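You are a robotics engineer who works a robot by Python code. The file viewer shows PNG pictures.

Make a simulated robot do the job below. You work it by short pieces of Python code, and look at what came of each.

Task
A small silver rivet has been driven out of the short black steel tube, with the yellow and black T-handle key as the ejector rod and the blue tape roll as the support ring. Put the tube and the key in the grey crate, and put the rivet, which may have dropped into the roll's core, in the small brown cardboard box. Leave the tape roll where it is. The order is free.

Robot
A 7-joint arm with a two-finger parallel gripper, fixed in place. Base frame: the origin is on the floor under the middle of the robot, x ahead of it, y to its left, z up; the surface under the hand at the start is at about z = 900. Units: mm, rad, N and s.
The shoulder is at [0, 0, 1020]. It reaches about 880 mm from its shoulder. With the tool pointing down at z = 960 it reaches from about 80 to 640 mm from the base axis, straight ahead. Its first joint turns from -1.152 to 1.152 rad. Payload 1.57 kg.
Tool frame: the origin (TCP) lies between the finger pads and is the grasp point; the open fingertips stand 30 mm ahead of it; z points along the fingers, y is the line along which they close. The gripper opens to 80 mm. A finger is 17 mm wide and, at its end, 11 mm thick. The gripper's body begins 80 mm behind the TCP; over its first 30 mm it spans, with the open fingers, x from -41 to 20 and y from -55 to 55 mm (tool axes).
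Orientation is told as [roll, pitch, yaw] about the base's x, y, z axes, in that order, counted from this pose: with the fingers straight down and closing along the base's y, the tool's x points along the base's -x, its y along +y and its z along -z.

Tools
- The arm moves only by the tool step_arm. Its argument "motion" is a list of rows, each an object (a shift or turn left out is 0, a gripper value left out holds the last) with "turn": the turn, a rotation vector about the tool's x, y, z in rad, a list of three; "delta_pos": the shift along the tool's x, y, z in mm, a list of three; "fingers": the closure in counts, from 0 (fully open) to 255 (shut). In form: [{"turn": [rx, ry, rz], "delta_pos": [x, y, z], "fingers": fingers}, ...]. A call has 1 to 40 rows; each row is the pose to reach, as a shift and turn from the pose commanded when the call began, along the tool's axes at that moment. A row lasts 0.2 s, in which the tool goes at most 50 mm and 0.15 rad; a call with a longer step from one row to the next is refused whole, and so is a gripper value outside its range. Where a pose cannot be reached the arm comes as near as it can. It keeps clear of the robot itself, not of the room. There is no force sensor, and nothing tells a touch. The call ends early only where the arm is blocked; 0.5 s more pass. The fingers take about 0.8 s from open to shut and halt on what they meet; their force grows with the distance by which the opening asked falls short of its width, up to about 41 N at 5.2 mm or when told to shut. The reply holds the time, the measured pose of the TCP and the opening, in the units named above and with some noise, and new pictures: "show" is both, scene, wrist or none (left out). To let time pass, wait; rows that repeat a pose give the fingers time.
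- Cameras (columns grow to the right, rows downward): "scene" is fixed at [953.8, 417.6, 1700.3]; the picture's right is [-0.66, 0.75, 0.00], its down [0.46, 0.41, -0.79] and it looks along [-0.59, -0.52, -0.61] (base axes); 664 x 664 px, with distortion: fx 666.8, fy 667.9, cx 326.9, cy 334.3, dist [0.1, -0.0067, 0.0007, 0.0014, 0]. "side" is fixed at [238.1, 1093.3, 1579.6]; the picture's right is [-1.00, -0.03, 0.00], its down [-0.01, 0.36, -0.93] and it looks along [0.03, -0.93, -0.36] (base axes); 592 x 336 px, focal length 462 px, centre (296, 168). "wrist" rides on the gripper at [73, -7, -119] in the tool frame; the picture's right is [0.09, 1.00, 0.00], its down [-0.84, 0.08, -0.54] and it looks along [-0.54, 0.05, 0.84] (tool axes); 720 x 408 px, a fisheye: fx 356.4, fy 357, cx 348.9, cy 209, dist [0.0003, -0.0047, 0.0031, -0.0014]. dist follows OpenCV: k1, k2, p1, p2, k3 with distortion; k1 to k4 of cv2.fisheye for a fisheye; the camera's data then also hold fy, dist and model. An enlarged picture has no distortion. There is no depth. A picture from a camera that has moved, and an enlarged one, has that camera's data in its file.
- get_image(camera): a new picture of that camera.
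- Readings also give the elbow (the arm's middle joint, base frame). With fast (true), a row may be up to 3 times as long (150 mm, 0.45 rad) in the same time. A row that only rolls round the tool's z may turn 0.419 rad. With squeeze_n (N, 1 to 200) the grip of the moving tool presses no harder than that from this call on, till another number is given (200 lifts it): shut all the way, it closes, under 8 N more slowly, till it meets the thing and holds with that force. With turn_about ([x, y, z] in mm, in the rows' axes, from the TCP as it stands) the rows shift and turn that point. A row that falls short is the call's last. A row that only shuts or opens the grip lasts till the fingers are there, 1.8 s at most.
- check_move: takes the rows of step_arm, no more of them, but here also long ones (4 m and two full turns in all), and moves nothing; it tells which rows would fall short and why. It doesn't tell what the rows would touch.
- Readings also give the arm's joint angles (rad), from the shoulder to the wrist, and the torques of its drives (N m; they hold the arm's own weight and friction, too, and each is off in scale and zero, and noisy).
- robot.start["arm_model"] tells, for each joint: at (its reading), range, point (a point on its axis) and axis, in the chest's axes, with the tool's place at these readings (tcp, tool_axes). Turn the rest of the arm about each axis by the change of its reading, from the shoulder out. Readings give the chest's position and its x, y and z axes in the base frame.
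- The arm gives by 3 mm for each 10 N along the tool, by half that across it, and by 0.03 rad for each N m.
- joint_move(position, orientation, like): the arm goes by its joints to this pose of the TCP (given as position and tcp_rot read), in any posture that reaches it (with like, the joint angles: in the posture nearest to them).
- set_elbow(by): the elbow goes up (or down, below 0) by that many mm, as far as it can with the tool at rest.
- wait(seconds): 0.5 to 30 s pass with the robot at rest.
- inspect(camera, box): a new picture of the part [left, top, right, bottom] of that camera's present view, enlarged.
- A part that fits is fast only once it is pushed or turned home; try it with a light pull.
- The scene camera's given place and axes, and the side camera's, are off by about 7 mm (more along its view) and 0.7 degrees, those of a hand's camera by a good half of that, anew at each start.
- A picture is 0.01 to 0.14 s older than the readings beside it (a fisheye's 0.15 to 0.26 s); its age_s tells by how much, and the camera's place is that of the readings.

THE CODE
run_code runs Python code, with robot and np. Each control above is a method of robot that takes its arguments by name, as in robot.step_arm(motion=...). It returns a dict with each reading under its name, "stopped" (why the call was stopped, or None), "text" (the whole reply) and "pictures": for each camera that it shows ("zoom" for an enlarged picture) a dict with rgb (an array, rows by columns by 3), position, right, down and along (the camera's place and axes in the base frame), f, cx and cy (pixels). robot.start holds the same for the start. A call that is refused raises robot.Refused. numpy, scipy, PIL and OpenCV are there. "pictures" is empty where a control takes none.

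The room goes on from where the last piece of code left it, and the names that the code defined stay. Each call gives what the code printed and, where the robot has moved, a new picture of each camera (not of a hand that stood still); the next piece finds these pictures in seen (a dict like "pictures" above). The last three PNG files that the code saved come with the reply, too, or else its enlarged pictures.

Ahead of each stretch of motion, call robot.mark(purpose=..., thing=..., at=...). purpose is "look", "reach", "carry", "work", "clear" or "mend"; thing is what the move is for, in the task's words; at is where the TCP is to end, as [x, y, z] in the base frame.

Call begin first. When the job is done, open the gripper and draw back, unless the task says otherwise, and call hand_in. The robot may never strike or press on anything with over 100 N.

Request:
begin()

```text
The code runs in /workdir/runs/start0.
t: 0.0
position: [297.0, 112.2, 1261.8]
tcp_rot: [0.002, -0.004, -0.002]
grip_width: 80.2
joint angles: [-0.361, 0.054, -0.044, 1.333, 0.002, 1.796, 0.361]
joint torques: [-0.03, -5.51, -4.27, -4.34, -0.03, -0.06, -0.02]
elbow: [35.6, 13.8, 1387.0]
chest position: [0.5, 0.6, 1021.2]
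chest axes: [[1.0, -0.0002, 0.0], [0.0002, 1.0, 0.0], [0.0, 0.0, 1.0]]
at 0 s; pictures: scene, wrist, side
```

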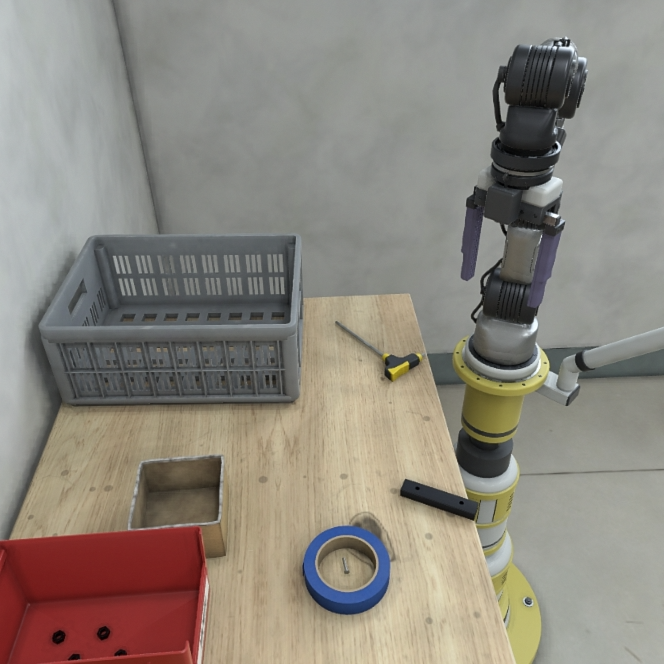

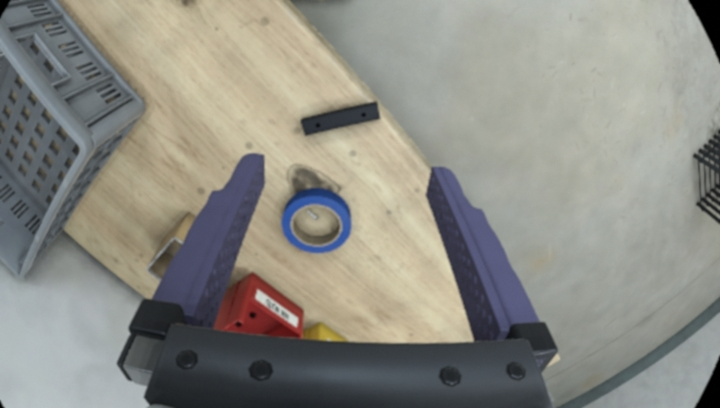

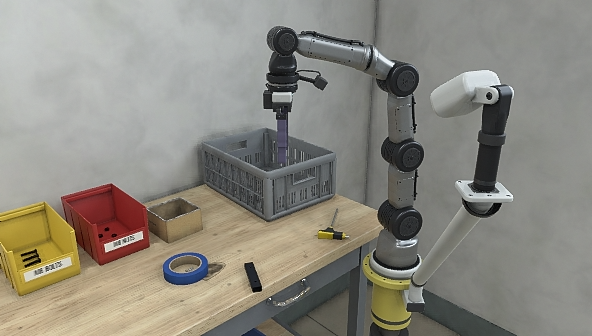

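```python
import numpy as np, cv2
from PIL import Image
print(robot.start.keys())
for k,v in robot.start.items():
    if k not in ('pictures',): print(k, v)
for k,p in robot.start['pictures'].items():
    print(k,{a:(b if a!='rgb' else b.shape) for a,b in p.items()})
Z={}
for n,c,b in [('roll','scene',[290,505,410,625]),('tube','scene',[385,445,495,555]),('key','scene',[325,300,435,410])]:
    r=robot.inspect(camera=c,box=b); Z[n]=r['pictures']['zoom']
    print(n,{a:(b if a!='rgb' else b.shape) for a,b in Z[n].items()})
```

```text
dict_keys(['stopped', 'text', 't', 'position', 'tcp_rot', 'grip_width', 'joint angles', 'joint torques', 'elbow', 'chest position', 'chest axes', 'pictures', 'arm_model'])
stopped None
text t: 0.0
position: [297.0, 112.2, 1261.8]
tcp_rot: [0.002, -0.004, -0.002]
grip_width: 80.2
joint angles: [-0.361, 0.054, -0.044, 1.333, 0.002, 1.796, 0.361]
joint torques: [-0.03, -5.51, -4.27, -4.34, -0.03, -0.06, -0.02]
elbow: [35.6, 13.8, 1387.0]
chest position: [0.5, 0.6, 1021.2]
chest axes: [[1.0, -0.0002, 0.0], [0.0002, 1.0, 0.0], [0.0, 0.0, 1.0]]
t 0.0
position [297.0, 112.2, 1261.8]
tcp_rot [0.002, -0.004, -0.002]
grip_width 80.2
joint angles [-0.361, 0.054, -0.044, 1.333, 0.002, 1.796, 0.361]
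joint torques [-0.03, -5.51, -4.27, -4.34, -0.03, -0.06, -0.02]
elbow [35.6, 13.8, 1387.0]
chest position [0.5, 0.6, 1021.2]
chest axes [[1.0, -0.0002, 0.0], [0.0002, 1.0, 0.0], [0.0, 0.0, 1.0]]
arm_model {'at': [-0.36146, 0.05393, -0.04346, 1.33378, 0.00105, 1.79525, 0.36128], 'range': [[-1.11701, 1.11701], [-1.46608, 2.05949], [-0.45379, 1.65806], [0.03491, 2.56563], [-2.86234, 2.86234], [-2.00713, 2.00713], [-3.00197, 3.00197]], 'point': [[0.0, 0.0, -118.0], [0.0, 0.0, 0.0], [9.3, 3.5, 184.5], [37.9, 14.3, 369.0], [116.6, 44.1, 417.8], [296.6, 112.1, 462.2], [296.7, 112.2, 396.2]], 'axis': [[0.0, 0.0, -1.0], [-0.3536, 0.9354, 0.0], [-0.3536, 0.9354, 0.0], [-0.3536, 0.9354, 0.0], [0.9115, 0.3445, 0.2247], [-0.3538, 0.9353, 0.001], [0.0017, 0.0017, -1.0]], 'slides': [False, False, False, False, False, False, False], 'tcp': [297.0, 112.5, 241.2], 'tool_axes': [[-1.0, -0.0003, -0.0017], [-0.0003, 1.0, 0.0017], [0.0017, 0.0017, -1.0]]}
scene {'position': array([ 953.8,  417.6, 1700.3]), 'right': array([-0.6617,  0.7498,  0.    ]), 'down': array([ 0.46  ,  0.406 , -0.7897]), 'along': array([-0.592 , -0.5225, -0.6136]), 'f': 666.8, 'cx': 326.9, 'cy': 334.3, 'fy': 667.9, 'dist': array([ 0.1   , -0.0067,  0.0007,  0.0014,  0.    ]), 'model': 'radial', 'age_s': 0.042, 'rgb': (664, 664, 3)}
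wrist {'position': array([ 224.2,  107.2, 1379.8]), 'right': array([-0.0923,  0.9957,  0.001 ]), 'down': array([0.8362, 0.0768, 0.5429]), 'along': array([ 0.5406,  0.051 , -0.8398]), 'f': 356.4, 'cx': 348.9, 'cy': 209.0, 'fy': 357.0, 'dist': array([ 0.0003, -0.0047,  0.0031, -0.0014]), 'model': 'fisheye', 'age_s': 0.174, 'rgb': (408, 720, 3)}
side {'position': array([ 238.1, 1093.3, 1579.6]), 'right': array([-0.9995, -0.0325,  0.    ]), 'down': array([-0.0117,  0.3611, -0.9324]), 'along': array([ 0.0303, -0.9319, -0.3613]), 'f': 461.6, 'cx': 296.0, 'cy': 168.0, 'age_s': 0.044, 'rgb': (336, 592, 3)}
roll {'position': array([ 953.8,  417.6, 1700.3]), 'right': array([-0.6617,  0.7498,  0.    ]), 'down': array([ 0.46  ,  0.406 , -0.7897]), 'along': array([-0.592 , -0.5225, -0.6136]), 'f': 3719.9, 'cx': 204.8, 'cy': -933.9, 'age_s': 0.042, 'rgb': (664, 664, 3)}
tube {'position': array([ 953.8,  417.6, 1700.3]), 'right': array([-0.6617,  0.7498,  0.    ]), 'down': array([ 0.46  ,  0.406 , -0.7897]), 'along': array([-0.592 , -0.5225, -0.6136]), 'f': 4057.1, 'cx': -348.7, 'cy': -663.1, 'age_s': 0.042, 'rgb': (664, 664, 3)}
key {'position': array([ 953.8,  417.6, 1700.3]), 'right': array([-0.6617,  0.7498,  0.    ]), 'down': array([ 0.46  ,  0.406 , -0.7897]), 'along': array([-0.592 , -0.5225, -0.6136]), 'f': 4033.7, 'cx': 11.9, 'cy': 207.2, 'age_s': 0.042, 'rgb': (664, 664, 3)}
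at 0 s; pictures: 002_zoom.png, 003_zoom.png, 004_zoom.png
```

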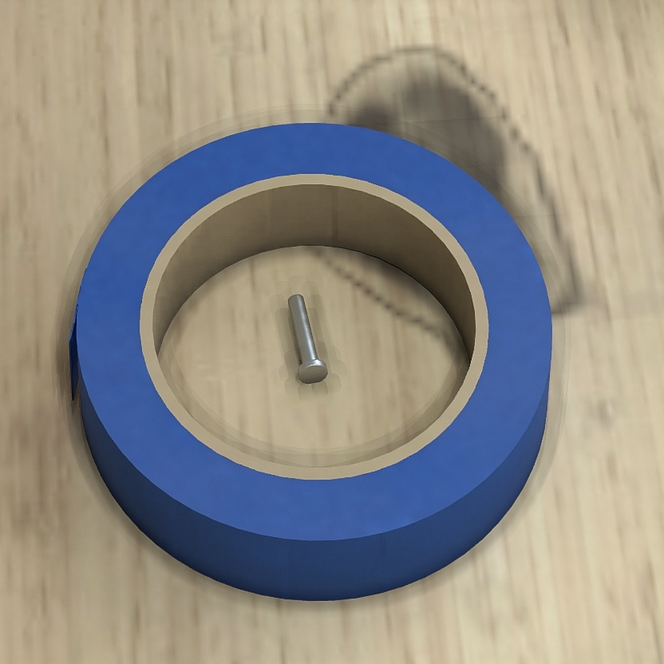

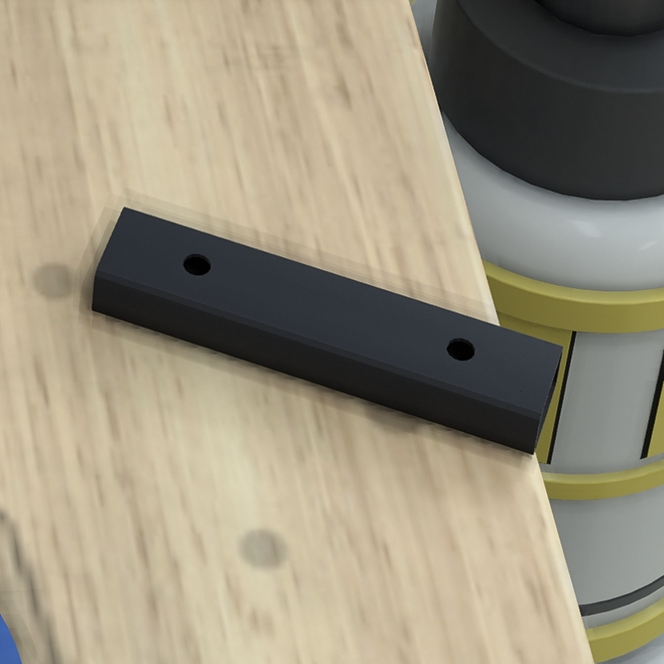

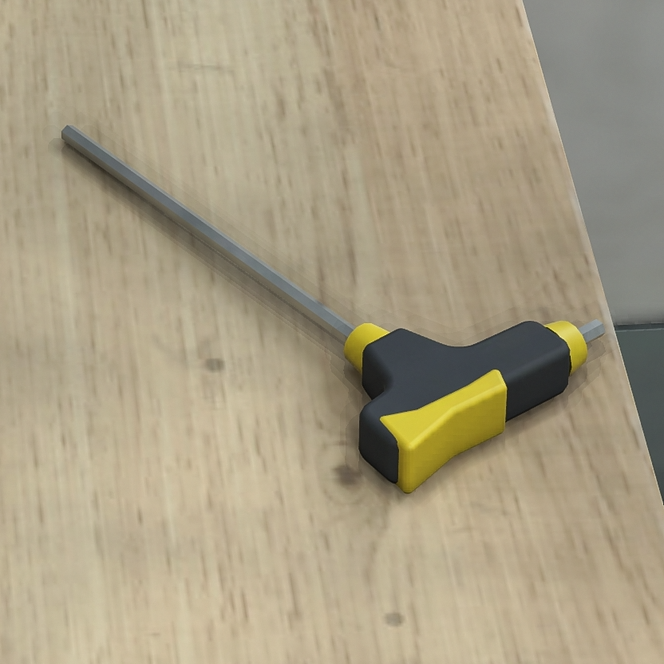

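```python
def ray(p,u,v):
    fx=p['f']; fy=p.get('fy',fx)
    K=np.array([[fx,0,p['cx']],[0,fy,p['cy']],[0,0,1.]])
    pt=np.array([[[u,v]]],float)
    m=p.get('model')
    if m=='fisheye': x,y=cv2.fisheye.undistortPoints(pt,K,np.array(p['dist'],float))[0,0]
    elif m=='radial': x,y=cv2.undistortPoints(pt,K,np.array(p['dist'],float))[0,0]
    else: x,y=(u-p['cx'])/fx,(v-p['cy'])/fy
    d=x*np.array(p['right'])+y*np.array(p['down'])+np.array(p['along'])
    return np.array(p['position'],float),d/np.linalg.norm(d)
def onz(p,u,v,z):
    o,d=ray(p,u,v); return o+d*(z-o[2])/d[2]
def proj(p,X):
    X=np.atleast_2d(np.array(X,float))-p['position']
    C=np.stack([X@p['right'],X@p['down'],X@p['along']],1)
    fx=p['f']; fy=p.get('fy',fx)
    K=np.array([[fx,0,p['cx']],[0,fy,p['cy']],[0,0,1.]])
    m=p.get('model')
    if m=='fisheye': return cv2.fisheye.projectPoints(C[None],np.zeros(3),np.zeros(3),K,np.array(p['dist'],float))[0][0]
    D=np.array(p['dist'],float) if m=='radial' else np.zeros(5)
    return cv2.projectPoints(C,np.zeros(3),np.zeros(3),K,D)[0][:,0]
def tri(*obs):
    A=np.zeros((3,3));b=np.zeros(3);R=[]
    for p,u,v in obs:
        o,d=ray(p,u,v);M=np.eye(3)-np.outer(d,d);A+=M;b+=M@o;R.append((o,M))
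    X=np.linalg.solve(A,b)
    return X,[round(np.linalg.norm(M@(X-o)),1) for o,M in R]
np.set_printoptions(precision=1,suppress=True)
S0=robot.start['pictures']
for n,c,b in [('wroll','wrist',[267,170,367,270]),('wtube','wrist',[290,70,390,170]),('sroll','side',[155,225,275,305])]:
    r=robot.inspect(camera=c,box=b); Z[n]=r['pictures']['zoom']
    print(n,{a:(b if a!='rgb' else b.shape) for a,b in Z[n].items()})
```

```text
wroll {'position': array([ 224.2,  107.2, 1379.8]), 'right': array([-0.1,  1. ,  0. ]), 'down': array([0.8, 0.1, 0.5]), 'along': array([ 0.5,  0.1, -0.8]), 'f': 2502.4, 'cx': 591.3, 'cy': 279.9, 'age_s': 0.174, 'rgb': (720, 720, 3)}
wtube {'position': array([ 224.2,  107.2, 1379.8]), 'right': array([-0.1,  1. ,  0. ]), 'down': array([0.8, 0.1, 0.5]), 'along': array([ 0.5,  0.1, -0.8]), 'f': 2366.5, 'cx': 423.8, 'cy': 980.0, 'age_s': 0.174, 'rgb': (720, 720, 3)}
sroll {'position': array([ 238.1, 1093.3, 1579.6]), 'right': array([-1., -0.,  0.]), 'down': array([-0. ,  0.4, -0.9]), 'along': array([ 0. , -0.9, -0.4]), 'f': 1938.6, 'cx': 636.2, 'cy': -239.4, 'age_s': 0.044, 'rgb': (336, 592, 3)}
at 0 s; pictures: 005_zoom.png, 006_zoom.png, 007_zoom.png
```

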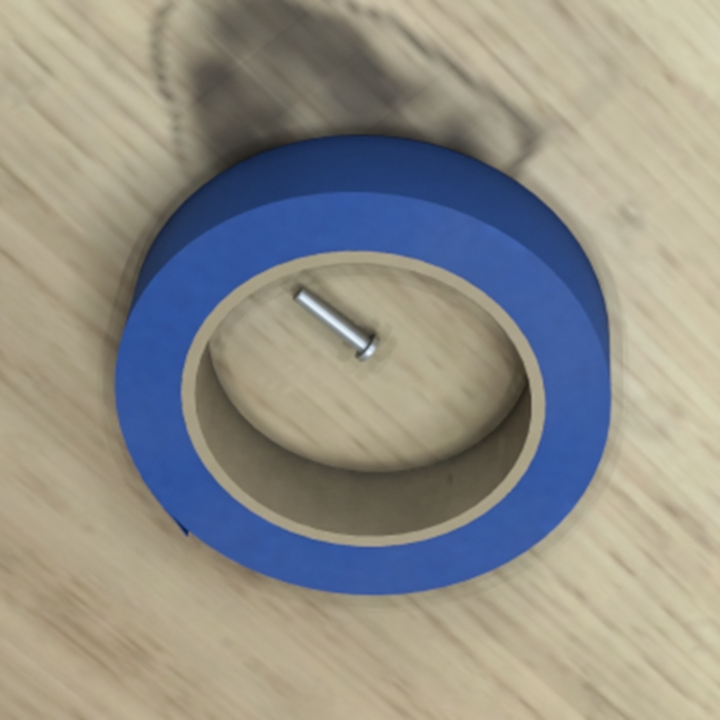

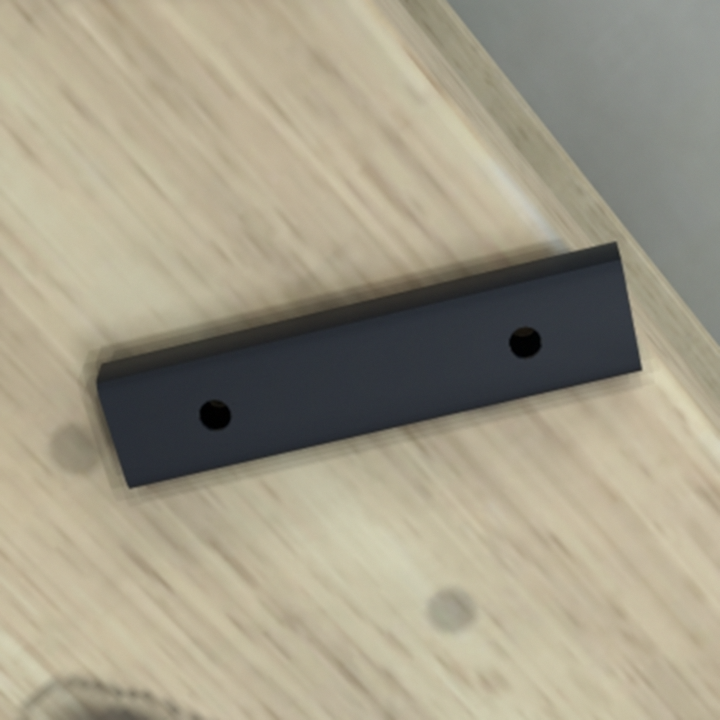

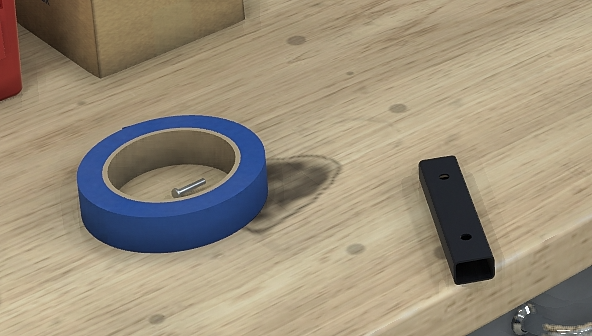

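```python
P={
'rivet tip':[(Z['roll'],296,297),(Z['wroll'],298,292),(Z['sroll'],204,181)],
'rivet head':[(Z['roll'],313,371),(Z['wroll'],367,348),(Z['sroll'],176,193)],
'hole1':[(Z['tube'],197,265),(Z['wtube'],215,415),(Z['sroll'],444,176)],
'hole2':[(Z['tube'],461,349),(Z['wtube'],525,342),(Z['sroll'],466,237)],
'knot':[(Z['tube'],263,549),(Z['wtube'],450,610),(Z['sroll'],355,249)],
'knot2':[(Z['tube'],52,281),(Z['wtube'],75,447),(Z['sroll'],398,108)],
}
for n,o in P.items():
    print(n,tri(*o),'sc+w',tri(*o[:2]),'w+side',tri(*o[1:]))
    print('    ',[onz(*a,900) for a in o])
for n,c,b in [('box','scene',[115,440,245,570]),('crate','scene',[25,180,325,480]),('scrate','side',[190,110,390,250])]:
    r=robot.inspect(camera=c,box=b); Z[n]=r['pictures']['zoom']
```

```text
rivet tip (array([539.,  75., 902.]), [np.float64(5.2), np.float64(5.3), np.float64(0.6)]) sc+w (array([538.6,  74.9, 902.4]), [np.float64(5.2), np.float64(5.2)]) w+side (array([542. ,  69.9, 898.9]), [np.float64(1.1), np.float64(1.1)])
     [array([536.7,  79.4, 900. ]), array([542.5,  69.8, 900. ]), array([540.3,  72.6, 900. ])]
rivet head (array([552.3,  91.5, 903.4]), [np.float64(5.5), np.float64(5.3), np.float64(0.5)]) sc+w (array([552. ,  91.4, 903.2]), [np.float64(5.4), np.float64(5.4)]) w+side (array([555. ,  86.3, 900.7]), [np.float64(0.9), np.float64(0.9)])
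     [array([549.5,  95.7, 900. ]), array([556.6,  86.2, 900. ]), array([554.4,  86.2, 900. ])]
hole1 (array([388. ,  87.2, 917.2]), [np.float64(6.4), np.float64(6.8), np.float64(0.6)]) sc+w (array([388. ,  87.2, 918.1]), [np.float64(6.6), np.float64(6.6)]) w+side (array([390.6,  80.8, 912.9]), [np.float64(1.7), np.float64(1.7)])
     [array([373.6,  86.3, 900. ]), array([397. ,  79.9, 900. ]), array([391.8,  62.2, 900. ])]
hole2 (array([367.5, 148.3, 916.3]), [np.float64(7.2), np.float64(7.5), np.float64(0.5)]) sc+w (array([367.5, 148.2, 917.1]), [np.float64(7.4), np.float64(7.4)]) w+side (array([370.1, 141.9, 911.7]), [np.float64(1.7), np.float64(1.7)])
     [array([352.2, 149.5, 900. ]), array([375.6, 142.7, 900. ]), array([370.7, 126.1, 900. ])]
knot (array([434. , 139.7, 900. ]), [np.float64(6.9), np.float64(6.9), np.float64(0.6)]) sc+w (array([433.6, 139.6, 900.2]), [np.float64(6.9), np.float64(6.9)]) w+side (array([436.9, 133.5, 895.8]), [np.float64(1.2), np.float64(1.2)])
     [array([431.6, 146.1, 900. ]), array([436.3, 133.2, 900. ]), array([434.5, 140.1, 900. ])]
knot2 (array([411. ,  59.4, 929.4]), [np.float64(15.7), np.float64(15.6), np.float64(17.4)]) sc+w (array([403.6,  56.9, 902. ]), [np.float64(6.1), np.float64(6.1)]) w+side (array([407.1,  53.9, 937.8]), [np.float64(13.9), np.float64(13.9)])
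     [array([401.5,  62.3, 900. ]), array([406.6,  50.8, 900. ]), array([432.3, -16.9, 900. ])]
at 0 s; pictures: 008_zoom.png, 009_zoom.png, 010_zoom.png
```

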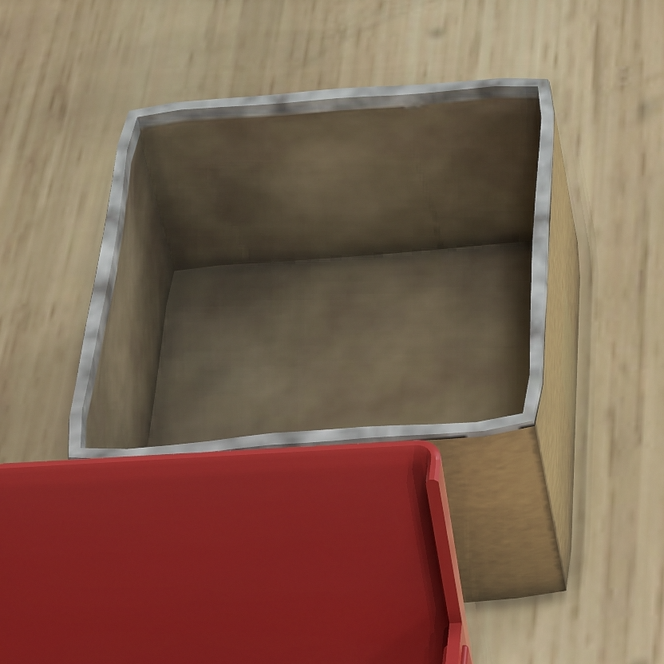

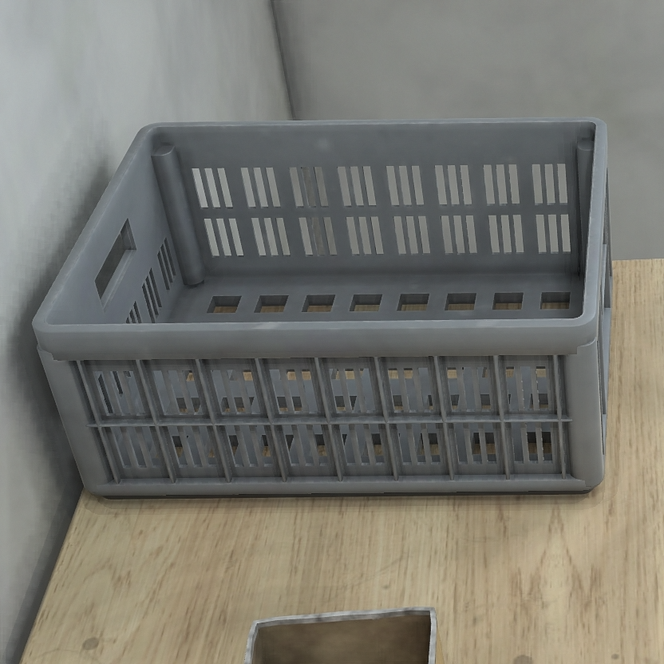

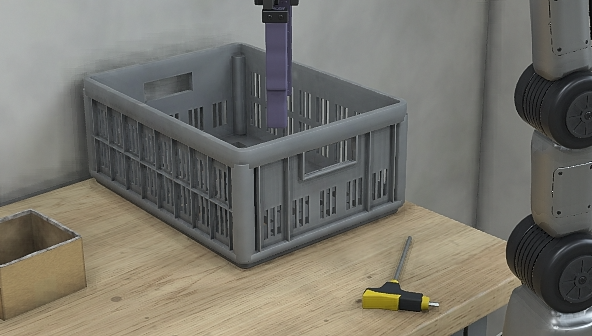

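```python
r=robot.inspect(camera='side',box=[135,185,235,255]); Z['sbox']=r['pictures']['zoom']
r=robot.inspect(camera='side',box=[295,195,375,250]); Z['skey']=r['pictures']['zoom']
r=robot.inspect(camera='wrist',box=[0,0,280,280]); Z['wcrate']=r['pictures']['zoom']
P={
'crate near-right top':[(Z['crate'],592,325),(Z['scrate'],242,154)],
'crate near-left top':[(Z['crate'],36,327),(Z['scrate'],86,76)],
'crate far-left top':[(Z['crate'],148,124),(Z['scrate'],238,44)],
'crate far-right top':[(Z['crate'],602,120),(Z['scrate'],405,104)],
'key tip':[(Z['key'],66,133),(Z['scrate'],410,238)],
'key short':[(Z['key'],602,327),(Z['scrate'],438,305)],
}
for n,o in P.items():
    print(n,tri(*o))
for n,uv in dict(tip=(66,133),neck=(350,333),short=(602,327),end=(375,440),a=(398,328),b=(530,321),c=(568,352),d=(404,447),e=(505,385),f=(362,410)).items():
    print(n,onz(Z['key'],*uv,908),onz(Z['key'],*uv,917))
for uv in [(133,111),(548,80),(535,423),(70,455)]:
    print('box',onz(Z['box'],*uv,975))
print(onz(Z['box'],566,591,900))
```

```text
crate near-right top (array([ 363.7, -171.2, 1068.6]), [np.float64(0.2), np.float64(0.2)])
crate near-left top (array([ 623.1, -461.7, 1071.1]), [np.float64(2.2), np.float64(2.2)])
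crate far-left top (array([ 412.6, -645. , 1071.5]), [np.float64(0.7), np.float64(0.7)])
crate far-right top (array([ 153.6, -359.8, 1071.5]), [np.float64(1.3), np.float64(1.3)])
key tip (array([ 146.7, -271. ,  907.4]), [np.float64(0.4), np.float64(0.4)])
key short (array([123.1, -75.4, 916. ]), [np.float64(0.4), np.float64(0.4)])
tip [ 147.9 -270.   908. ] [ 157.1 -262.2  917. ]
neck [ 167.8 -137.3  908. ] [ 176.8 -131.   917. ]
short [114.1 -80.8 908. ] [123.7 -75.2 917. ]
end [ 202.6 -101.1  908. ] [211.1 -95.2 917. ]
a [ 156.1 -127.7  908. ] [ 165.2 -121.5  917. ]
b [126.4 -99.2 908. ] [135.8 -93.3 917. ]
c [130.9 -81.7 908. ] [140.3 -76.  917. ]
d [199.4 -92.7 908. ] [207.9 -86.9 917. ]
e [156.4 -87.  908. ] [165.4 -81.3 917. ]
f [ 194.2 -112.4  908. ] [ 202.9 -106.4  917. ]
box [ 646.4 -203.7  975. ]
box [ 562.8 -126.2  975. ]
box [641.8 -42.1 975. ]
box [ 725.3 -122.3  975. ]
[639.9 -42.9 900. ]
at 0 s; pictures: 011_zoom.png, 012_zoom.png, 013_zoom.png
```

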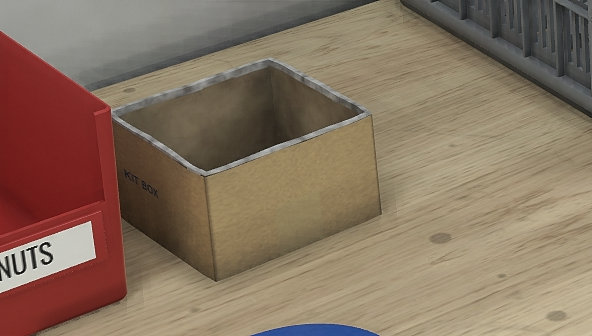

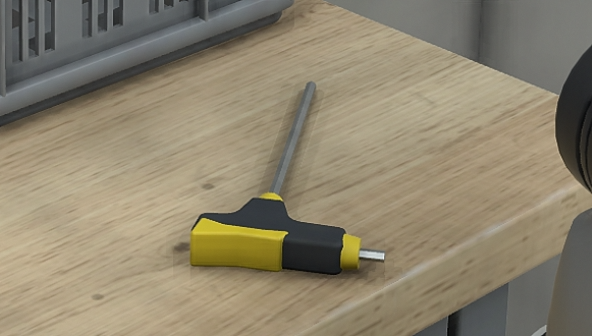

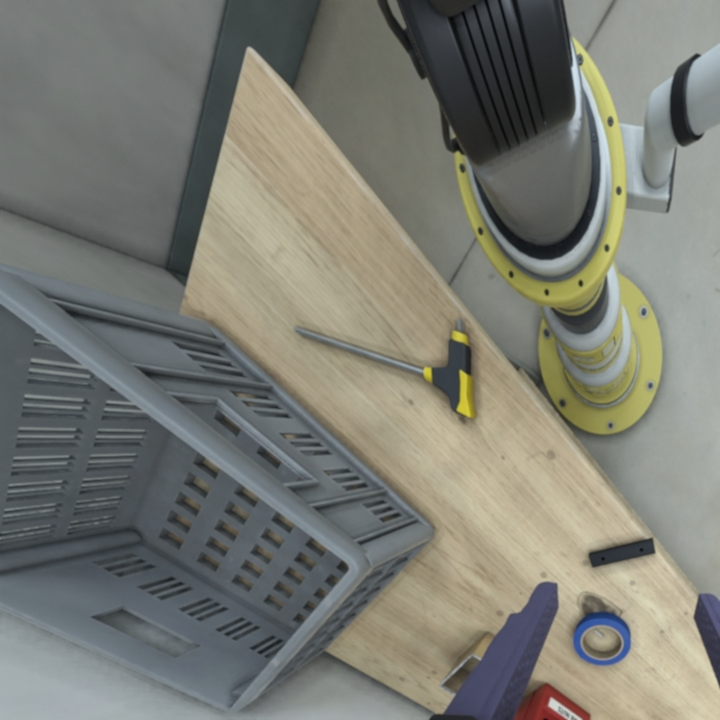

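```python
r=robot.inspect(camera='scene',box=[430,150,600,320]); Z['grip']=r['pictures']['zoom']
r=robot.inspect(camera='side',box=[160,20,420,175]); Z['sgrip']=r['pictures']['zoom']
r=robot.inspect(camera='wrist',box=[200,60,500,360]); Z['wf']=r['pictures']['zoom']
for n in ('wcrate','wf'):
    print({a:(b if a!='rgb' else b.shape) for a,b in Z[n].items()})
```

```text
{'position': array([ 224.2,  107.2, 1379.8]), 'right': array([-0.1,  1. ,  0. ]), 'down': array([0.8, 0.1, 0.5]), 'along': array([ 0.5,  0.1, -0.8]), 'f': 293.2, 'cx': 628.7, 'cy': 628.7, 'age_s': 0.174, 'rgb': (720, 720, 3)}
{'position': array([ 224.2,  107.2, 1379.8]), 'right': array([-0.1,  1. ,  0. ]), 'down': array([0.8, 0.1, 0.5]), 'along': array([ 0.5,  0.1, -0.8]), 'f': 751.0, 'cx': 356.9, 'cy': 357.2, 'age_s': 0.174, 'rgb': (720, 720, 3)}
at 0 s; pictures: 014_zoom.png, 015_zoom.png, 016_zoom.png
```

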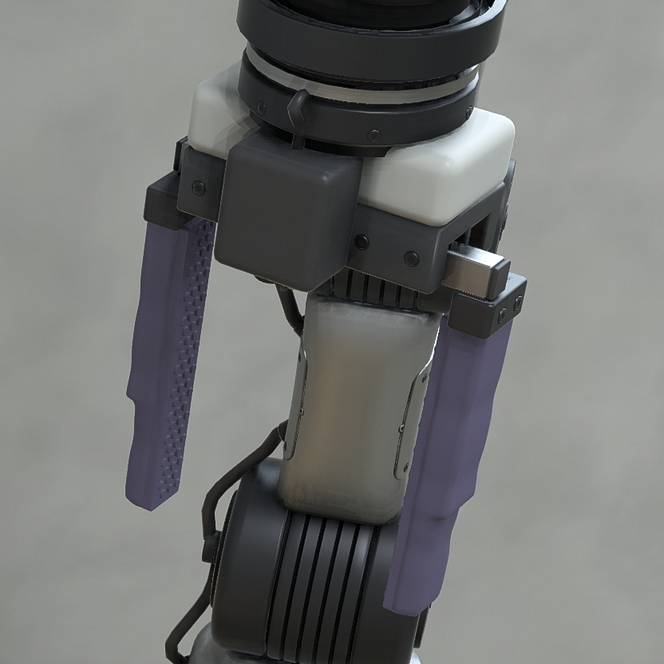

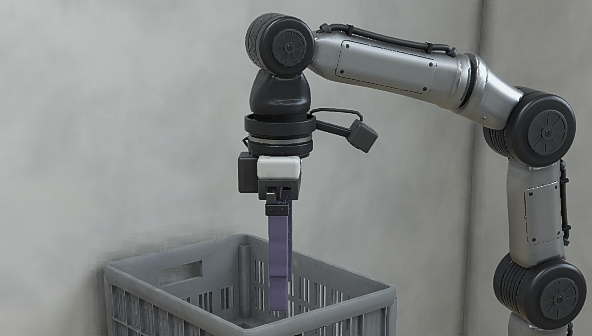

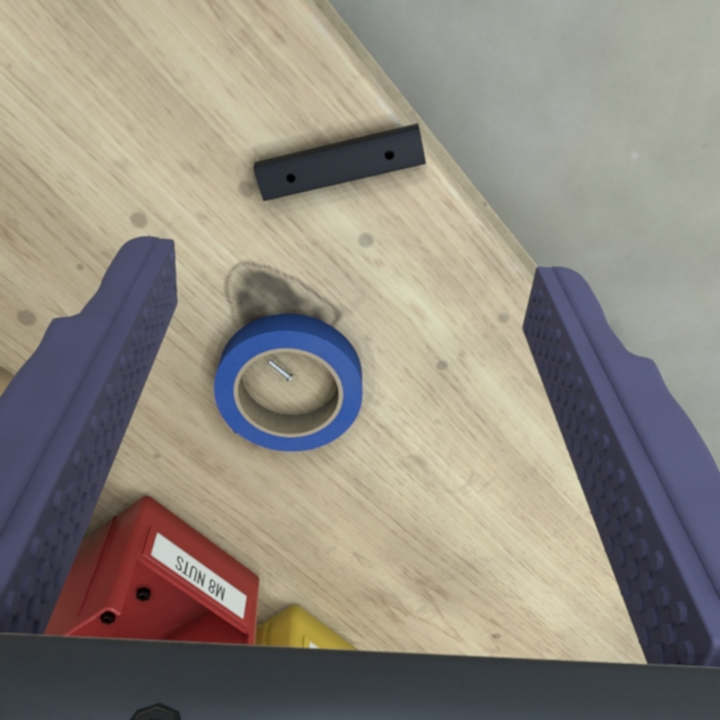

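```python
from scipy.spatial.transform import Rotation as Rot
from scipy.optimize import least_squares
R0=np.diag([-1.,1,-1])
def Rof(rpy): return Rot.from_euler('xyz',rpy).as_matrix()@R0
st=robot.start
Rt=Rof(st['tcp_rot']); pt=np.array(st['position'])
np.set_printoptions(precision=3,suppress=True)
w=S0['wrist']
print(Rt.T@(w['position']-pt), Rt.T@w['right'],Rt.T@w['down'],Rt.T@w['along'])
np.set_printoptions(precision=1,suppress=True)
tips=np.array([[sx*8.5,sy*40.1,30] for sy in(-1,1) for sx in (1,-1)])
W=pt+tips@Rt.T
print(tips); print(proj(Z['wf'],W)); print(proj(Z['grip'],W)); print(proj(Z['sgrip'],W))
r=robot.inspect(camera='wrist',box=[225,140,285,200]); Z['fl']=r['pictures']['zoom']; print(proj(Z['fl'],W))
r=robot.inspect(camera='wrist',box=[410,150,470,210]); Z['fr']=r['pictures']['zoom']; print(proj(Z['fr'],W))
r=robot.inspect(camera='wrist',box=[40,-0,200,100]); 
```

```text
[  72.317   -4.909 -118.3  ] [0.094 0.996 0.001] [-0.838  0.08  -0.539] [-0.537  0.05   0.842]
[[  8.5 -40.1  30. ]
 [ -8.5 -40.1  30. ]
 [  8.5  40.1  30. ]
 [ -8.5  40.1  30. ]]
[[161.4 217.4]
 [164.9 289.3]
 [537.8 250.6]
 [521.  319. ]]
[[154.3 486.7]
 [126.  507.9]
 [375.5 579.2]
 [348.5 602.6]]
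[[293.  279.1]
 [277.3 278.9]
 [289.1 304.7]
 [272.2 304.5]]
[[ 397.7  168.3]
 [ 410.2  425.5]
 [1743.6  286.9]
 [1683.8  531.8]]
[[-1050.7    89.1]
 [-1038.2   346.3]
 [  295.2   207.7]
 [  235.4   452.6]]
at 0 s; pictures: 017_zoom.png, 018_zoom.png, 019_zoom.png
```

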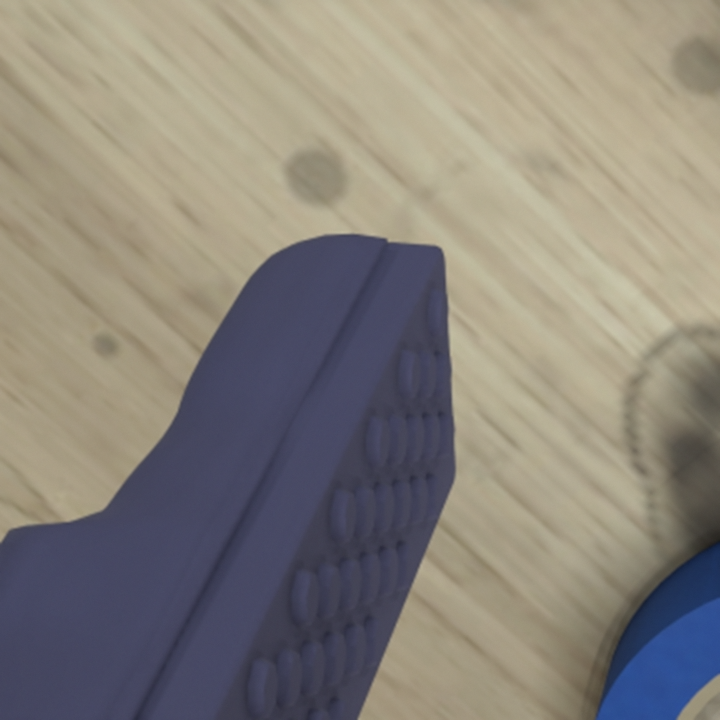

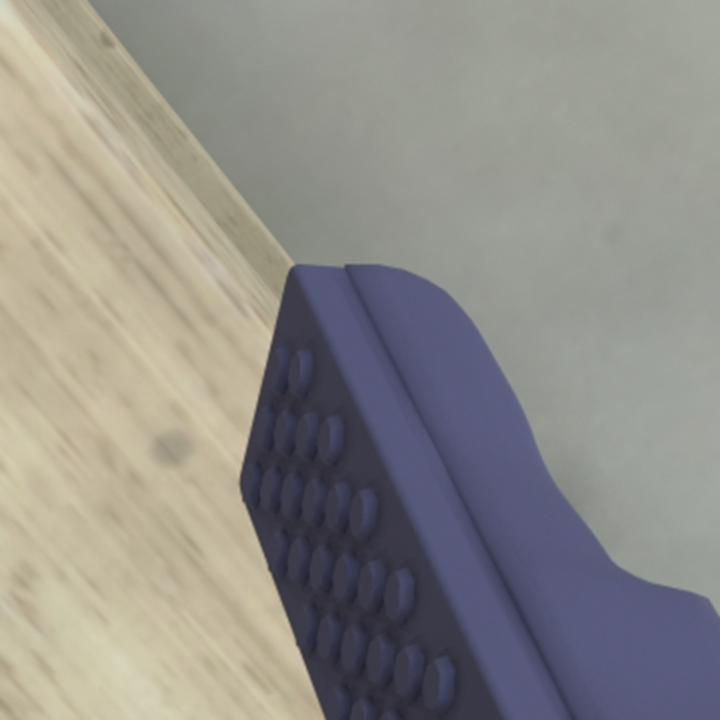

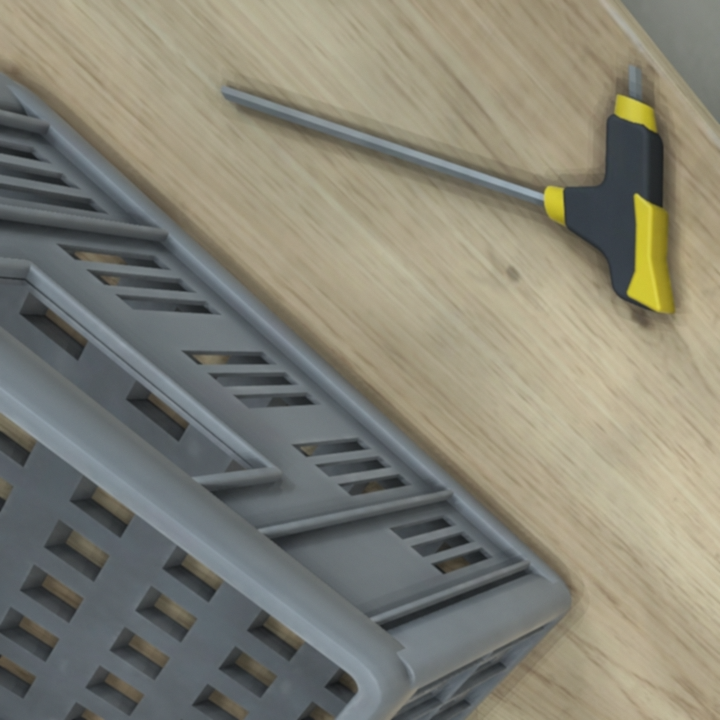

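```python
Z['wkey']=r['pictures']['zoom']
r=robot.inspect(camera='scene',box=[450,235,560,345]); Z['grip2']=r['pictures']['zoom']; print(proj(Z['grip2'],W))
r=robot.inspect(camera='side',box=[235,125,333,180]); Z['sgrip2']=r['pictures']['zoom']; print(proj(Z['sgrip2'],W))
r=robot.inspect(camera='wrist',box=[130,190,250,310]); Z['wbox']=r['pictures']['zoom']
```

```text
[[113.  241. ]
 [ 69.4 273.6]
 [453.6 383.3]
 [412.  419.5]]
[[324.  145.5]
 [280.1 144.8]
 [313.  216.8]
 [265.8 216.1]]
at 0 s; pictures: 020_zoom.png, 021_zoom.png, 022_zoom.png
```

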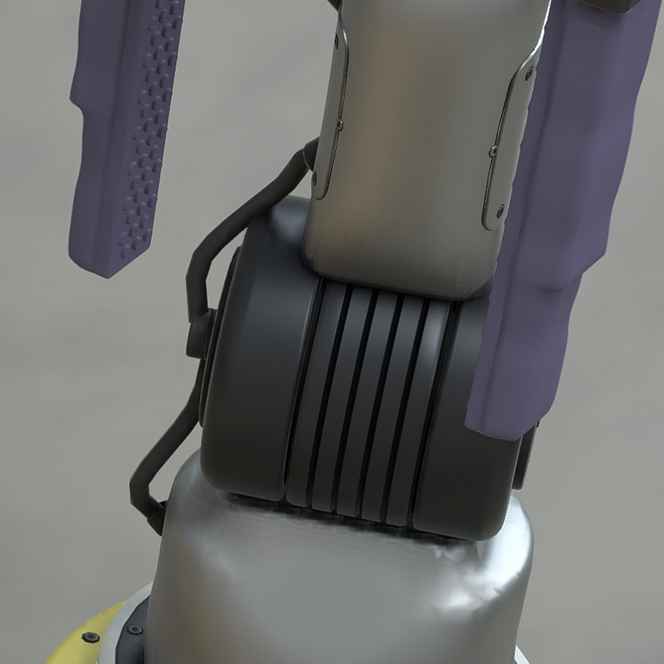

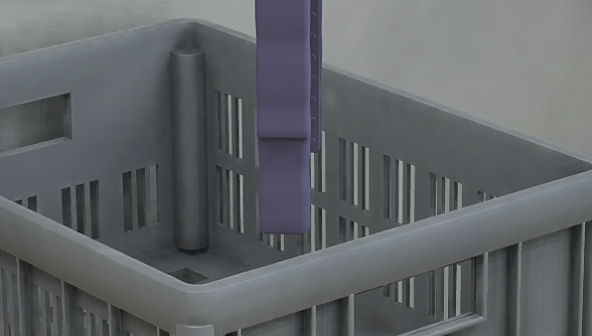

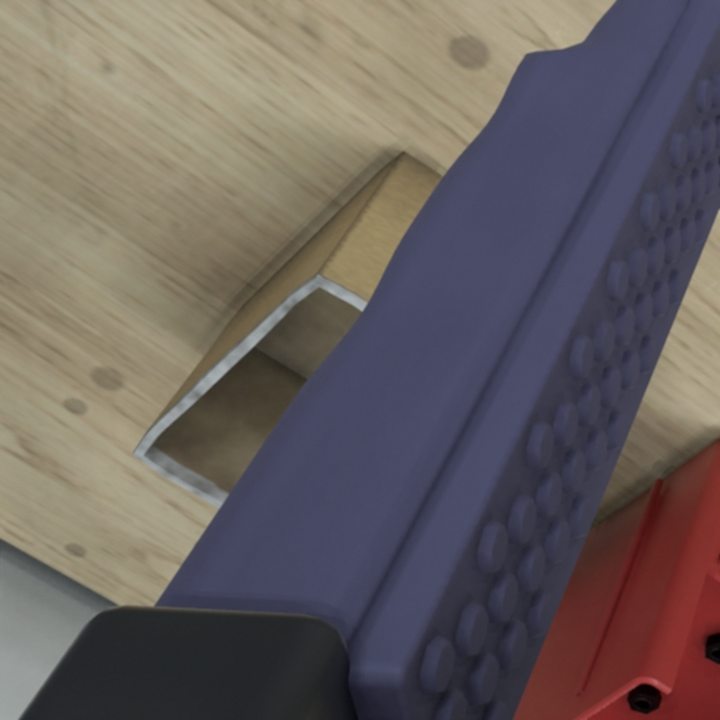

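```python
def corr(p,c):
    # c: 3 shifts (camera axes, mm), 3 turns (camera axes, rad)
    A=np.stack([p['right'],p['down'],p['along']],1)
    U,_,Vt=np.linalg.svd(A);A=U@Vt
    B=A@Rot.from_rotvec(c[3:]).as_matrix()
    q=dict(p);q['position']=p['position']+A@c[:3];q['right'],q['down'],q['along']=B.T
    return q
def camof(p):
    if np.allclose(p['position'],S0['scene']['position']):return 0
    if np.allclose(p['position'],S0['side']['position']):return 1
    return 2
OBS={
'rivet tip':[('roll',296,297),('wroll',298,292),('sroll',204,181)],
'rivet head':[('roll',313,371),('wroll',367,348),('sroll',176,193)],
'hole1':[('tube',197,265),('wtube',215,415),('sroll',444,176)],
'hole2':[('tube',461,349),('wtube',525,342),('sroll',466,237)],
'T knot':[('tube',263,549),('wtube',450,610),('sroll',355,249)],
'T knot2':[('tube',52,281),('wtube',75,447)],
'T knot3':[('key',214,365),('wkey',512,273),('skey',208,186)],
'T knot4':[('sroll',296,40),('sbox',440,238),('wbox',468,51)],
'key tip':[('key',66,133),('skey',311,85),('wkey',224,92)],
'key short':[('key',602,327),('skey',384,257),('wkey',634,67)],
'key neck':[('key',350,334),('skey',274,195),('wkey',546,199)],
'box1':[('box',548,80),('sbox',372,114),('wbox',320,276)],
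'box2':[('box',133,111),('sbox',269,59),('wbox',134,453)],
'box3':[('box',535,425),('sbox',205,176)],
'T box1b':[('sbox',381,213),('wbox',403,152)],
'T box3b':[('sbox',217,281),('box',566,591)],
'crate1':[('crate',592,325),('scrate',242,154),('wcrate',357,567)],
'crate2':[('crate',36,327),('scrate',86,76)],
'crate3':[('crate',148,124),('scrate',238,44)],
'crate4':[('crate',602,120),('scrate',405,104)],
}
am=st['arm_model']; 
pt0=np.array([297.2,112.5,1262.0]); Rt0=np.array(am['tool_axes']).T
FO=[('fl',443,247,1,-1),('fl',456,478,-1,-1),('fr',293,265,1,1),('fr',240,487,-1,1),('grip2',149,247,1,-1),('grip2',108,279,-1,-1),('grip2',465,428,-1,1)]
names=list(OBS)
X0=np.array([tri(*[(Z[a],u,v) for a,u,v in OBS[n]])[0] for n in names])
def res(x):
    C=x[:18].reshape(3,6); g,hw,zt=x[18:21]; X=x[21:].reshape(-1,3); r=[]
    for i,(s,a) in enumerate([(6,.009),(6,.009),(3,.006)]):
        r+=list(C[i,:3]/s)+list(C[i,3:]/a)
    r+=[(g-40.6)/.6,(hw-8)/.6,(zt-900)/4]
    for n,Xi in zip(names,X):
        for a,u,v in OBS[n]:
            p=Z[a]; s=(12 if n.startswith('crate') else 2.5)
            r+=list((proj(corr(p,C[camof(p)]),Xi)[0]-(u,v))/s)
        if n.startswith('T '): r.append((Xi[2]-zt)/.5)
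    for a,u,v,sx,sy in FO:
        p=Z[a]; r+=list((proj(corr(p,C[camof(p)]),pt0+Rt0@[sx*hw,sy*g,30])[0]-(u,v))/4)
    p=Z['sgrip2']; r+=list((proj(corr(p,C[1]),pt0+Rt0@[0,48,30])[0]-(284,233))/4)
    return np.array(r)
x0=np.r_[np.zeros(18),40.6,8,900,X0.ravel()]
sol=least_squares(res,x0,x_scale='jac')
x=sol.x; CC=x[:18].reshape(3,6)
np.set_printoptions(precision=4,suppress=True); print(CC,x[18:21],sol.cost,len(sol.fun)-len(x))
np.set_printoptions(precision=1,suppress=True)
cov=np.linalg.inv(sol.jac.T@sol.jac); sd=np.sqrt(np.diag(cov))
PT=dict(zip(names,x[21:].reshape(-1,3)))
for (n,v),s in zip(PT.items(),sd[21:].reshape(-1,3)): print(n,v,s)
print(sd[18:21]); print(sol.fun)
def Zc(n): return corr(Z[n],CC[camof(Z[n])])
```

```text
[[ 1.5564  1.2085  6.3632  0.0053 -0.0106  0.0058]
 [ 0.0569 -2.8072  2.1644 -0.0001  0.0016 -0.    ]
 [-1.4483 -2.3406 -8.8187 -0.0003  0.0012  0.0087]] [ 40.8052   8.171  898.9665] 14.123667161212081 68
rivet tip [538.6  67.9 901.3] [1.6 1.6 2. ]
rivet head [552.   84.6 902.6] [1.7 1.6 2. ]
hole1 [386.7  80.  915.3] [1.3 1.3 1.7]
hole2 [366.2 141.8 915.3] [1.3 1.2 1.7]
T knot [433.  133.1 899. ] [1.4 1.3 1.8]
T knot2 [402.3  49.3 898.9] [1.3 1.4 1.8]
T knot3 [ 200.8 -180.   899. ] [1.8 2.3 1.9]
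T knot4 [ 516.2 -113.   898.9] [1.9 2.2 1.9]
key tip [ 142.9 -291.1  902.2] [2.2 3.2 2.7]
key short [118.8 -93.9 909.5] [1.8 2.1 2.3]
key neck [ 170.4 -150.3  908.9] [1.8 2.3 2.3]
box1 [ 561.  -141.6  970.2] [1.7 2.  1.9]
box2 [ 645.1 -220.7  970.3] [2.  2.4 2.2]
box3 [640.3 -56.9 969.4] [1.9 2.2 2.5]
T box1b [ 560.1 -142.5  899. ] [2.1 2.4 1.9]
T box3b [640.2 -56.  899. ] [1.9 2.2 1.9]
crate1 [ 362.9 -185.7 1067.2] [ 7.7 11.  11. ]
crate2 [ 623.5 -479.1 1068.9] [10.4 28.2 19. ]
crate3 [ 410.2 -667.7 1070.7] [15.6 35.1 19.9]
crate4 [ 149.8 -378.  1069.4] [17.  22.7 16. ]
[0.3 0.1 1.8]
[ 0.3  0.2  1.1  0.6 -1.2  0.6  0.  -0.5  0.4 -0.   0.2 -0.  -0.5 -0.8
 -2.9 -0.1  0.2  1.4  0.3  0.3 -0.3  0.1  0.2 -0.1  0.   0.1 -0.3 -0.1
 -0.1  0.1 -0.  -0.   0.1 -0.2 -0.1  0.2 -0.   0.1  0.1 -0.5 -0.   0.4
 -0.1  0.1 -0.2 -0.5 -0.1  0.4 -0.1  0.4  0.   0.   0.4 -0.  -0.3  0.3
 -0.2 -0.2  0.2  0.1 -0.2  0.1  0.   0.1  0.3  0.1  0.3 -0.   0.   0.3
 -0.1 -0.3 -0.3  0.2 -0.1  0.4 -0.1 -0.5  0.2  0.2 -0.7  0.8 -0.4  0.8
 -0.2 -1.1  1.2 -1.3  0.2  0.5  0.5 -0.4 -0.3 -0.6  0.  -0.1  0.2  0.6
 -0.5  0.1  0.  -0.  -0.1 -0.1  0.2 -0.   0.3 -0.1  0.   0.1 -0.3  0.3
 -0.  -0.2  0.  -0.1 -0.1 -0.  -0.1  0.2 -0.1  0.  -0.  -0.   0.1 -0.
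  0.1  0.1 -0.2 -0.   0.1  0.1 -0.2  0.1 -0.2 -0.3 -0.1 -0.1  0.2  0.
  0.   0.6  0.1  0.4  0.1 -0.2 -0.4 -0.2 -0.4]
at 0 s; pictures: none, as the robot has not moved
```

```python
zt=899
print('tube')
for uv in [(100,382),(131,487),(641,370),(620,258)]: print(onz(Zc('wtube'),*uv,914.5))
for uv in [(125,208),(95,277),(562,348),(542,415)]: print(onz(Zc('tube'),*uv,914.5))
print('key')
for uv in [(611,116),(660,135),(603,182),(566,186),(566,226),(608,256),(616,296),(674,310),(667,208),(634,100)]: print(uv,onz(Zc('wkey'),*uv,912))
print(tri((Zc('key'),498,370),(Zc('wkey'),636,195),(Zc('skey'),287,232)))
print(tri((Zc('key'),382,418),(Zc('wkey'),628,293),(Zc('skey'),203,219)))
print('roll')
def circ(P):
    A=np.c_[2*P[:,:2],np.ones(len(P))]; s=np.linalg.lstsq(A,(P[:,:2]**2).sum(1),rcond=None)[0]; return s[:2],np.sqrt(s[2]+s[0]**2+s[1]**2)
for z in (922,924,926,928):
    a=np.array([onz(Zc('roll'),*uv,z) for uv in [(153,325),(313,184),(475,325),(313,467)]])
    b=np.array([onz(Zc('wroll'),*uv,z) for uv in [(196,395),(362,264),(532,400),(368,535)]])
    print(z,circ(a),circ(b))
cr=np.array([PT['crate%d'%i] for i in (1,2,3,4)]); print(cr.mean(0))
for n,v in am.items(): print(n,v)
```

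```text
tube
[382.   56.3 914.5]
[404.   63.  914.5]
[370.3 165.9 914.5]
[348.2 158.6 914.5]
[383.3  56.1 914.5]
[405.4  63.4 914.5]
[349.5 159.7 914.5]
[369.3 166.5 914.5]
key
(611, 116) [ 137.3 -108.2  912. ]
(660, 135) [142.  -86.7 912. ]
(603, 182) [ 161.5 -117.7  912. ]
(566, 186) [ 164.6 -135.9  912. ]
(566, 226) [ 180.  -140.1  912. ]
(608, 256) [ 190.2 -122.2  912. ]
(616, 296) [ 206.6 -122.   912. ]
(674, 310) [210.  -93.3 912. ]
(667, 208) [168.7 -88.7 912. ]
(634, 100) [130.8 -96.2 912. ]
(array([165.3, -99.7, 918.4]), [np.float64(0.3), np.float64(0.5), np.float64(0.3)])
(array([ 204.8, -112.8,  917.5]), [np.float64(0.4), np.float64(0.2), np.float64(0.4)])
roll
922 (array([551.4,  84.2]), np.float64(38.17711638435139)) (array([554.3,  85.3]), np.float64(38.10557129766672))
924 (array([552.4,  85.1]), np.float64(38.07839626706391)) (array([552.8,  85.4]), np.float64(37.9412995152394))
926 (array([553.4,  85.9]), np.float64(37.97967614978008)) (array([551.4,  85.5]), np.float64(37.77702773282787))
928 (array([554.4,  86.8]), np.float64(37.88095603248919)) (array([549.9,  85.6]), np.float64(37.612755950413046))
[ 386.6 -427.6 1069. ]
at [-0.36146, 0.05393, -0.04346, 1.33378, 0.00105, 1.79525, 0.36128]
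range [[-1.11701, 1.11701], [-1.46608, 2.05949], [-0.45379, 1.65806], [0.03491, 2.56563], [-2.86234, 2.86234], [-2.00713, 2.00713], [-3.00197, 3.00197]]
point [[0.0, 0.0, -118.0], [0.0, 0.0, 0.0], [9.3, 3.5, 184.5], [37.9, 14.3, 369.0], [116.6, 44.1, 417.8], [296.6, 112.1, 462.2], [296.7, 112.2, 396.2]]
axis [[0.0, 0.0, -1.0], [-0.3536, 0.9354, 0.0], [-0.3536, 0.9354, 0.0], [-0.3536, 0.9354, 0.0], [0.9115, 0.3445, 0.2247], [-0.3538, 0.9353, 0.001], [0.0017, 0.0017, -1.0]]
slides [False, False, False, False, False, False, False]
tcp [297.0, 112.5, 241.2]
tool_axes [[-1.0, -0.0003, -0.0017], [-0.0003, 1.0, 0.0017], [0.0017, 0.0017, -1.0]]
at 0 s; pictures: none, as the robot has not moved
```

```python
from scipy.spatial.transform import Slerp
from scipy.interpolate import PchipInterpolator
CMD={'p':np.array([297.1,112.4,1262.0]),'R':Rof([0,0,0])}
def Ry(yaw,tilt=0,az=0):
    # yaw in degrees; tilt: fingers lean outward along azimuth az (deg)
    a=np.radians(az); ax=np.array([np.sin(a),-np.cos(a),0])
    return Rot.from_rotvec(ax*np.radians(tilt)).as_matrix()@Rof([0,0,np.radians(yaw)])
def cnt(w): return int(round(np.clip(255*(1-w/80.),0,255)))
def row(p,R,f=None):
    d={'delta_pos':[float(v) for v in CMD['R'].T@(np.array(p)-CMD['p'])],'turn':[float(v) for v in Rot.from_matrix(CMD['R'].T@R).as_rotvec()]}
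    if f is not None: d['fingers']=int(f)
    return d
def plan(pts,R1=None,rot=(0,1),blend=60,v=42,w=0.13,acc=14,vend=5):
    # polyline with rounded corners; turn spread over the fraction rot of the path
    P=[CMD['p']]+[np.array(q,float) for q in pts]; D=[P[0]]
    for i in range(1,len(P)-1):
        a,b,c=P[i-1:i+2]; l1,l2=np.linalg.norm(b-a),np.linalg.norm(c-b)
        bl=blend[i-1] if np.ndim(blend) else blend
        r1=min(bl,l1*(1 if i==1 else .5)); r2=min(bl,l2*(1 if i==len(P)-2 else .5))
        s,e=b+(a-b)*r1/l1,b+(c-b)*r2/l2
        for t in np.linspace(0,1,25): D.append((1-t)**2*s+2*t*(1-t)*b+t*t*e)
    D.append(P[-1]); D=np.array(D)
    S=np.r_[0,np.cumsum(np.linalg.norm(np.diff(D,axis=0),axis=1)+1e-9)]; L=S[-1]
    s=np.linspace(0,L,1500); Q=np.stack([np.interp(s,S,D[:,k]) for k in range(3)],1)
    R1=CMD['R'] if R1 is None else R1
    rv=Rot.from_matrix(CMD['R'].T@R1).as_rotvec(); ang=np.linalg.norm(rv)
    u=np.clip((s/L-rot[0])/(rot[1]-rot[0]),0,1); u=.5*u+.5*u*u*(3-2*u)
    vm=np.minimum(v,w/np.maximum(np.gradient(u*ang,s),1e-9))
    vm=np.minimum(vm,np.sqrt(vend**2+2*acc*s)); vm=np.minimum(vm,np.sqrt(vend**2+2*acc*.6*(L-s)))
    T=np.r_[0,np.cumsum(np.diff(s)/(.5*(vm[1:]+vm[:-1])))]; n=int(np.ceil(T[-1]))
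    out=[]
    for t in np.linspace(0,T[-1],n+1)[1:]:
        out.append((np.array([np.interp(t,T,Q[:,k]) for k in range(3)]),CMD['R']@Rot.from_rotvec(rv*np.interp(t,T,u)).as_matrix()))
    return out
LOG=[]
def report(r):
    print('t',r['t'],'pos',r['position'],'cmd',CMD['p'],'rot',r['tcp_rot'],'cmd',np.round(Rot.from_matrix(CMD['R']@R0).as_euler('xyz'),3).tolist(),'grip',r['grip_width'],'stopped',r['stopped'])
    print('   q',r['joint angles'],'tau',r['joint torques'],'elbow',r['elbow'])
def go(path,f=None,fat=0,**kw):
    rows=[row(p,R,f if i>=fat else None) for i,(p,R) in enumerate(path)]
    r=robot.step_arm(motion=rows,**kw)
    CMD['p'],CMD['R']=path[-1][0].copy(),path[-1][1].copy(); LOG.append(r); report(r); return r
def grip(w,**kw): return go([(CMD['p'],CMD['R'])],f=cnt(w),**kw)
def chk(poses): print(robot.check_move(motion=[row(p,R) for p,R in poses])['text'])
CO=np.array([386.6,-427.6,0]); CU=np.array([.665,-.747,0]); CV=np.array([.747,.665,0])
def cr_(u,v,z): return CO+u*CU+v*CV+[0,0,z]
chk([([376,111,1000],Ry(-71.7)),([376,111,932],Ry(-71.7)),([376,111,1130],Ry(-71.7)),(cr_(-40,-45,1135),Ry(-48)),(cr_(-40,-45,942),Ry(-48)),(cr_(-40,-45,1130),Ry(-48)),([151,-100,1130],Ry(-11)),([151,-100,932],Ry(-11))])
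chk([([151,-100,1130],Ry(-11)),(cr_(-90,45,1135),Ry(30)),(cr_(-90,45,942),Ry(30)),(cr_(-90,45,1135),Ry(30)),([546,77,1000],Ry(51)),([546,77,929],Ry(51)),([546,77,1030],Ry(51)),([630,-135,1030],Ry(35)),([630,-135,935],Ry(35))])
print(len(plan([[376.3,111,1090],[376.3,111,995]],Ry(-71.7),rot=(0,.9),blend=90)))
```

```text
every row is in reach
would fall short: row 8, 9 (row 8: the arm is stretched; short by 40.0 mm and 0.052 rad; another posture of the arm reaches the last pose)
14
at 0 s; pictures: scene, wrist, side
```

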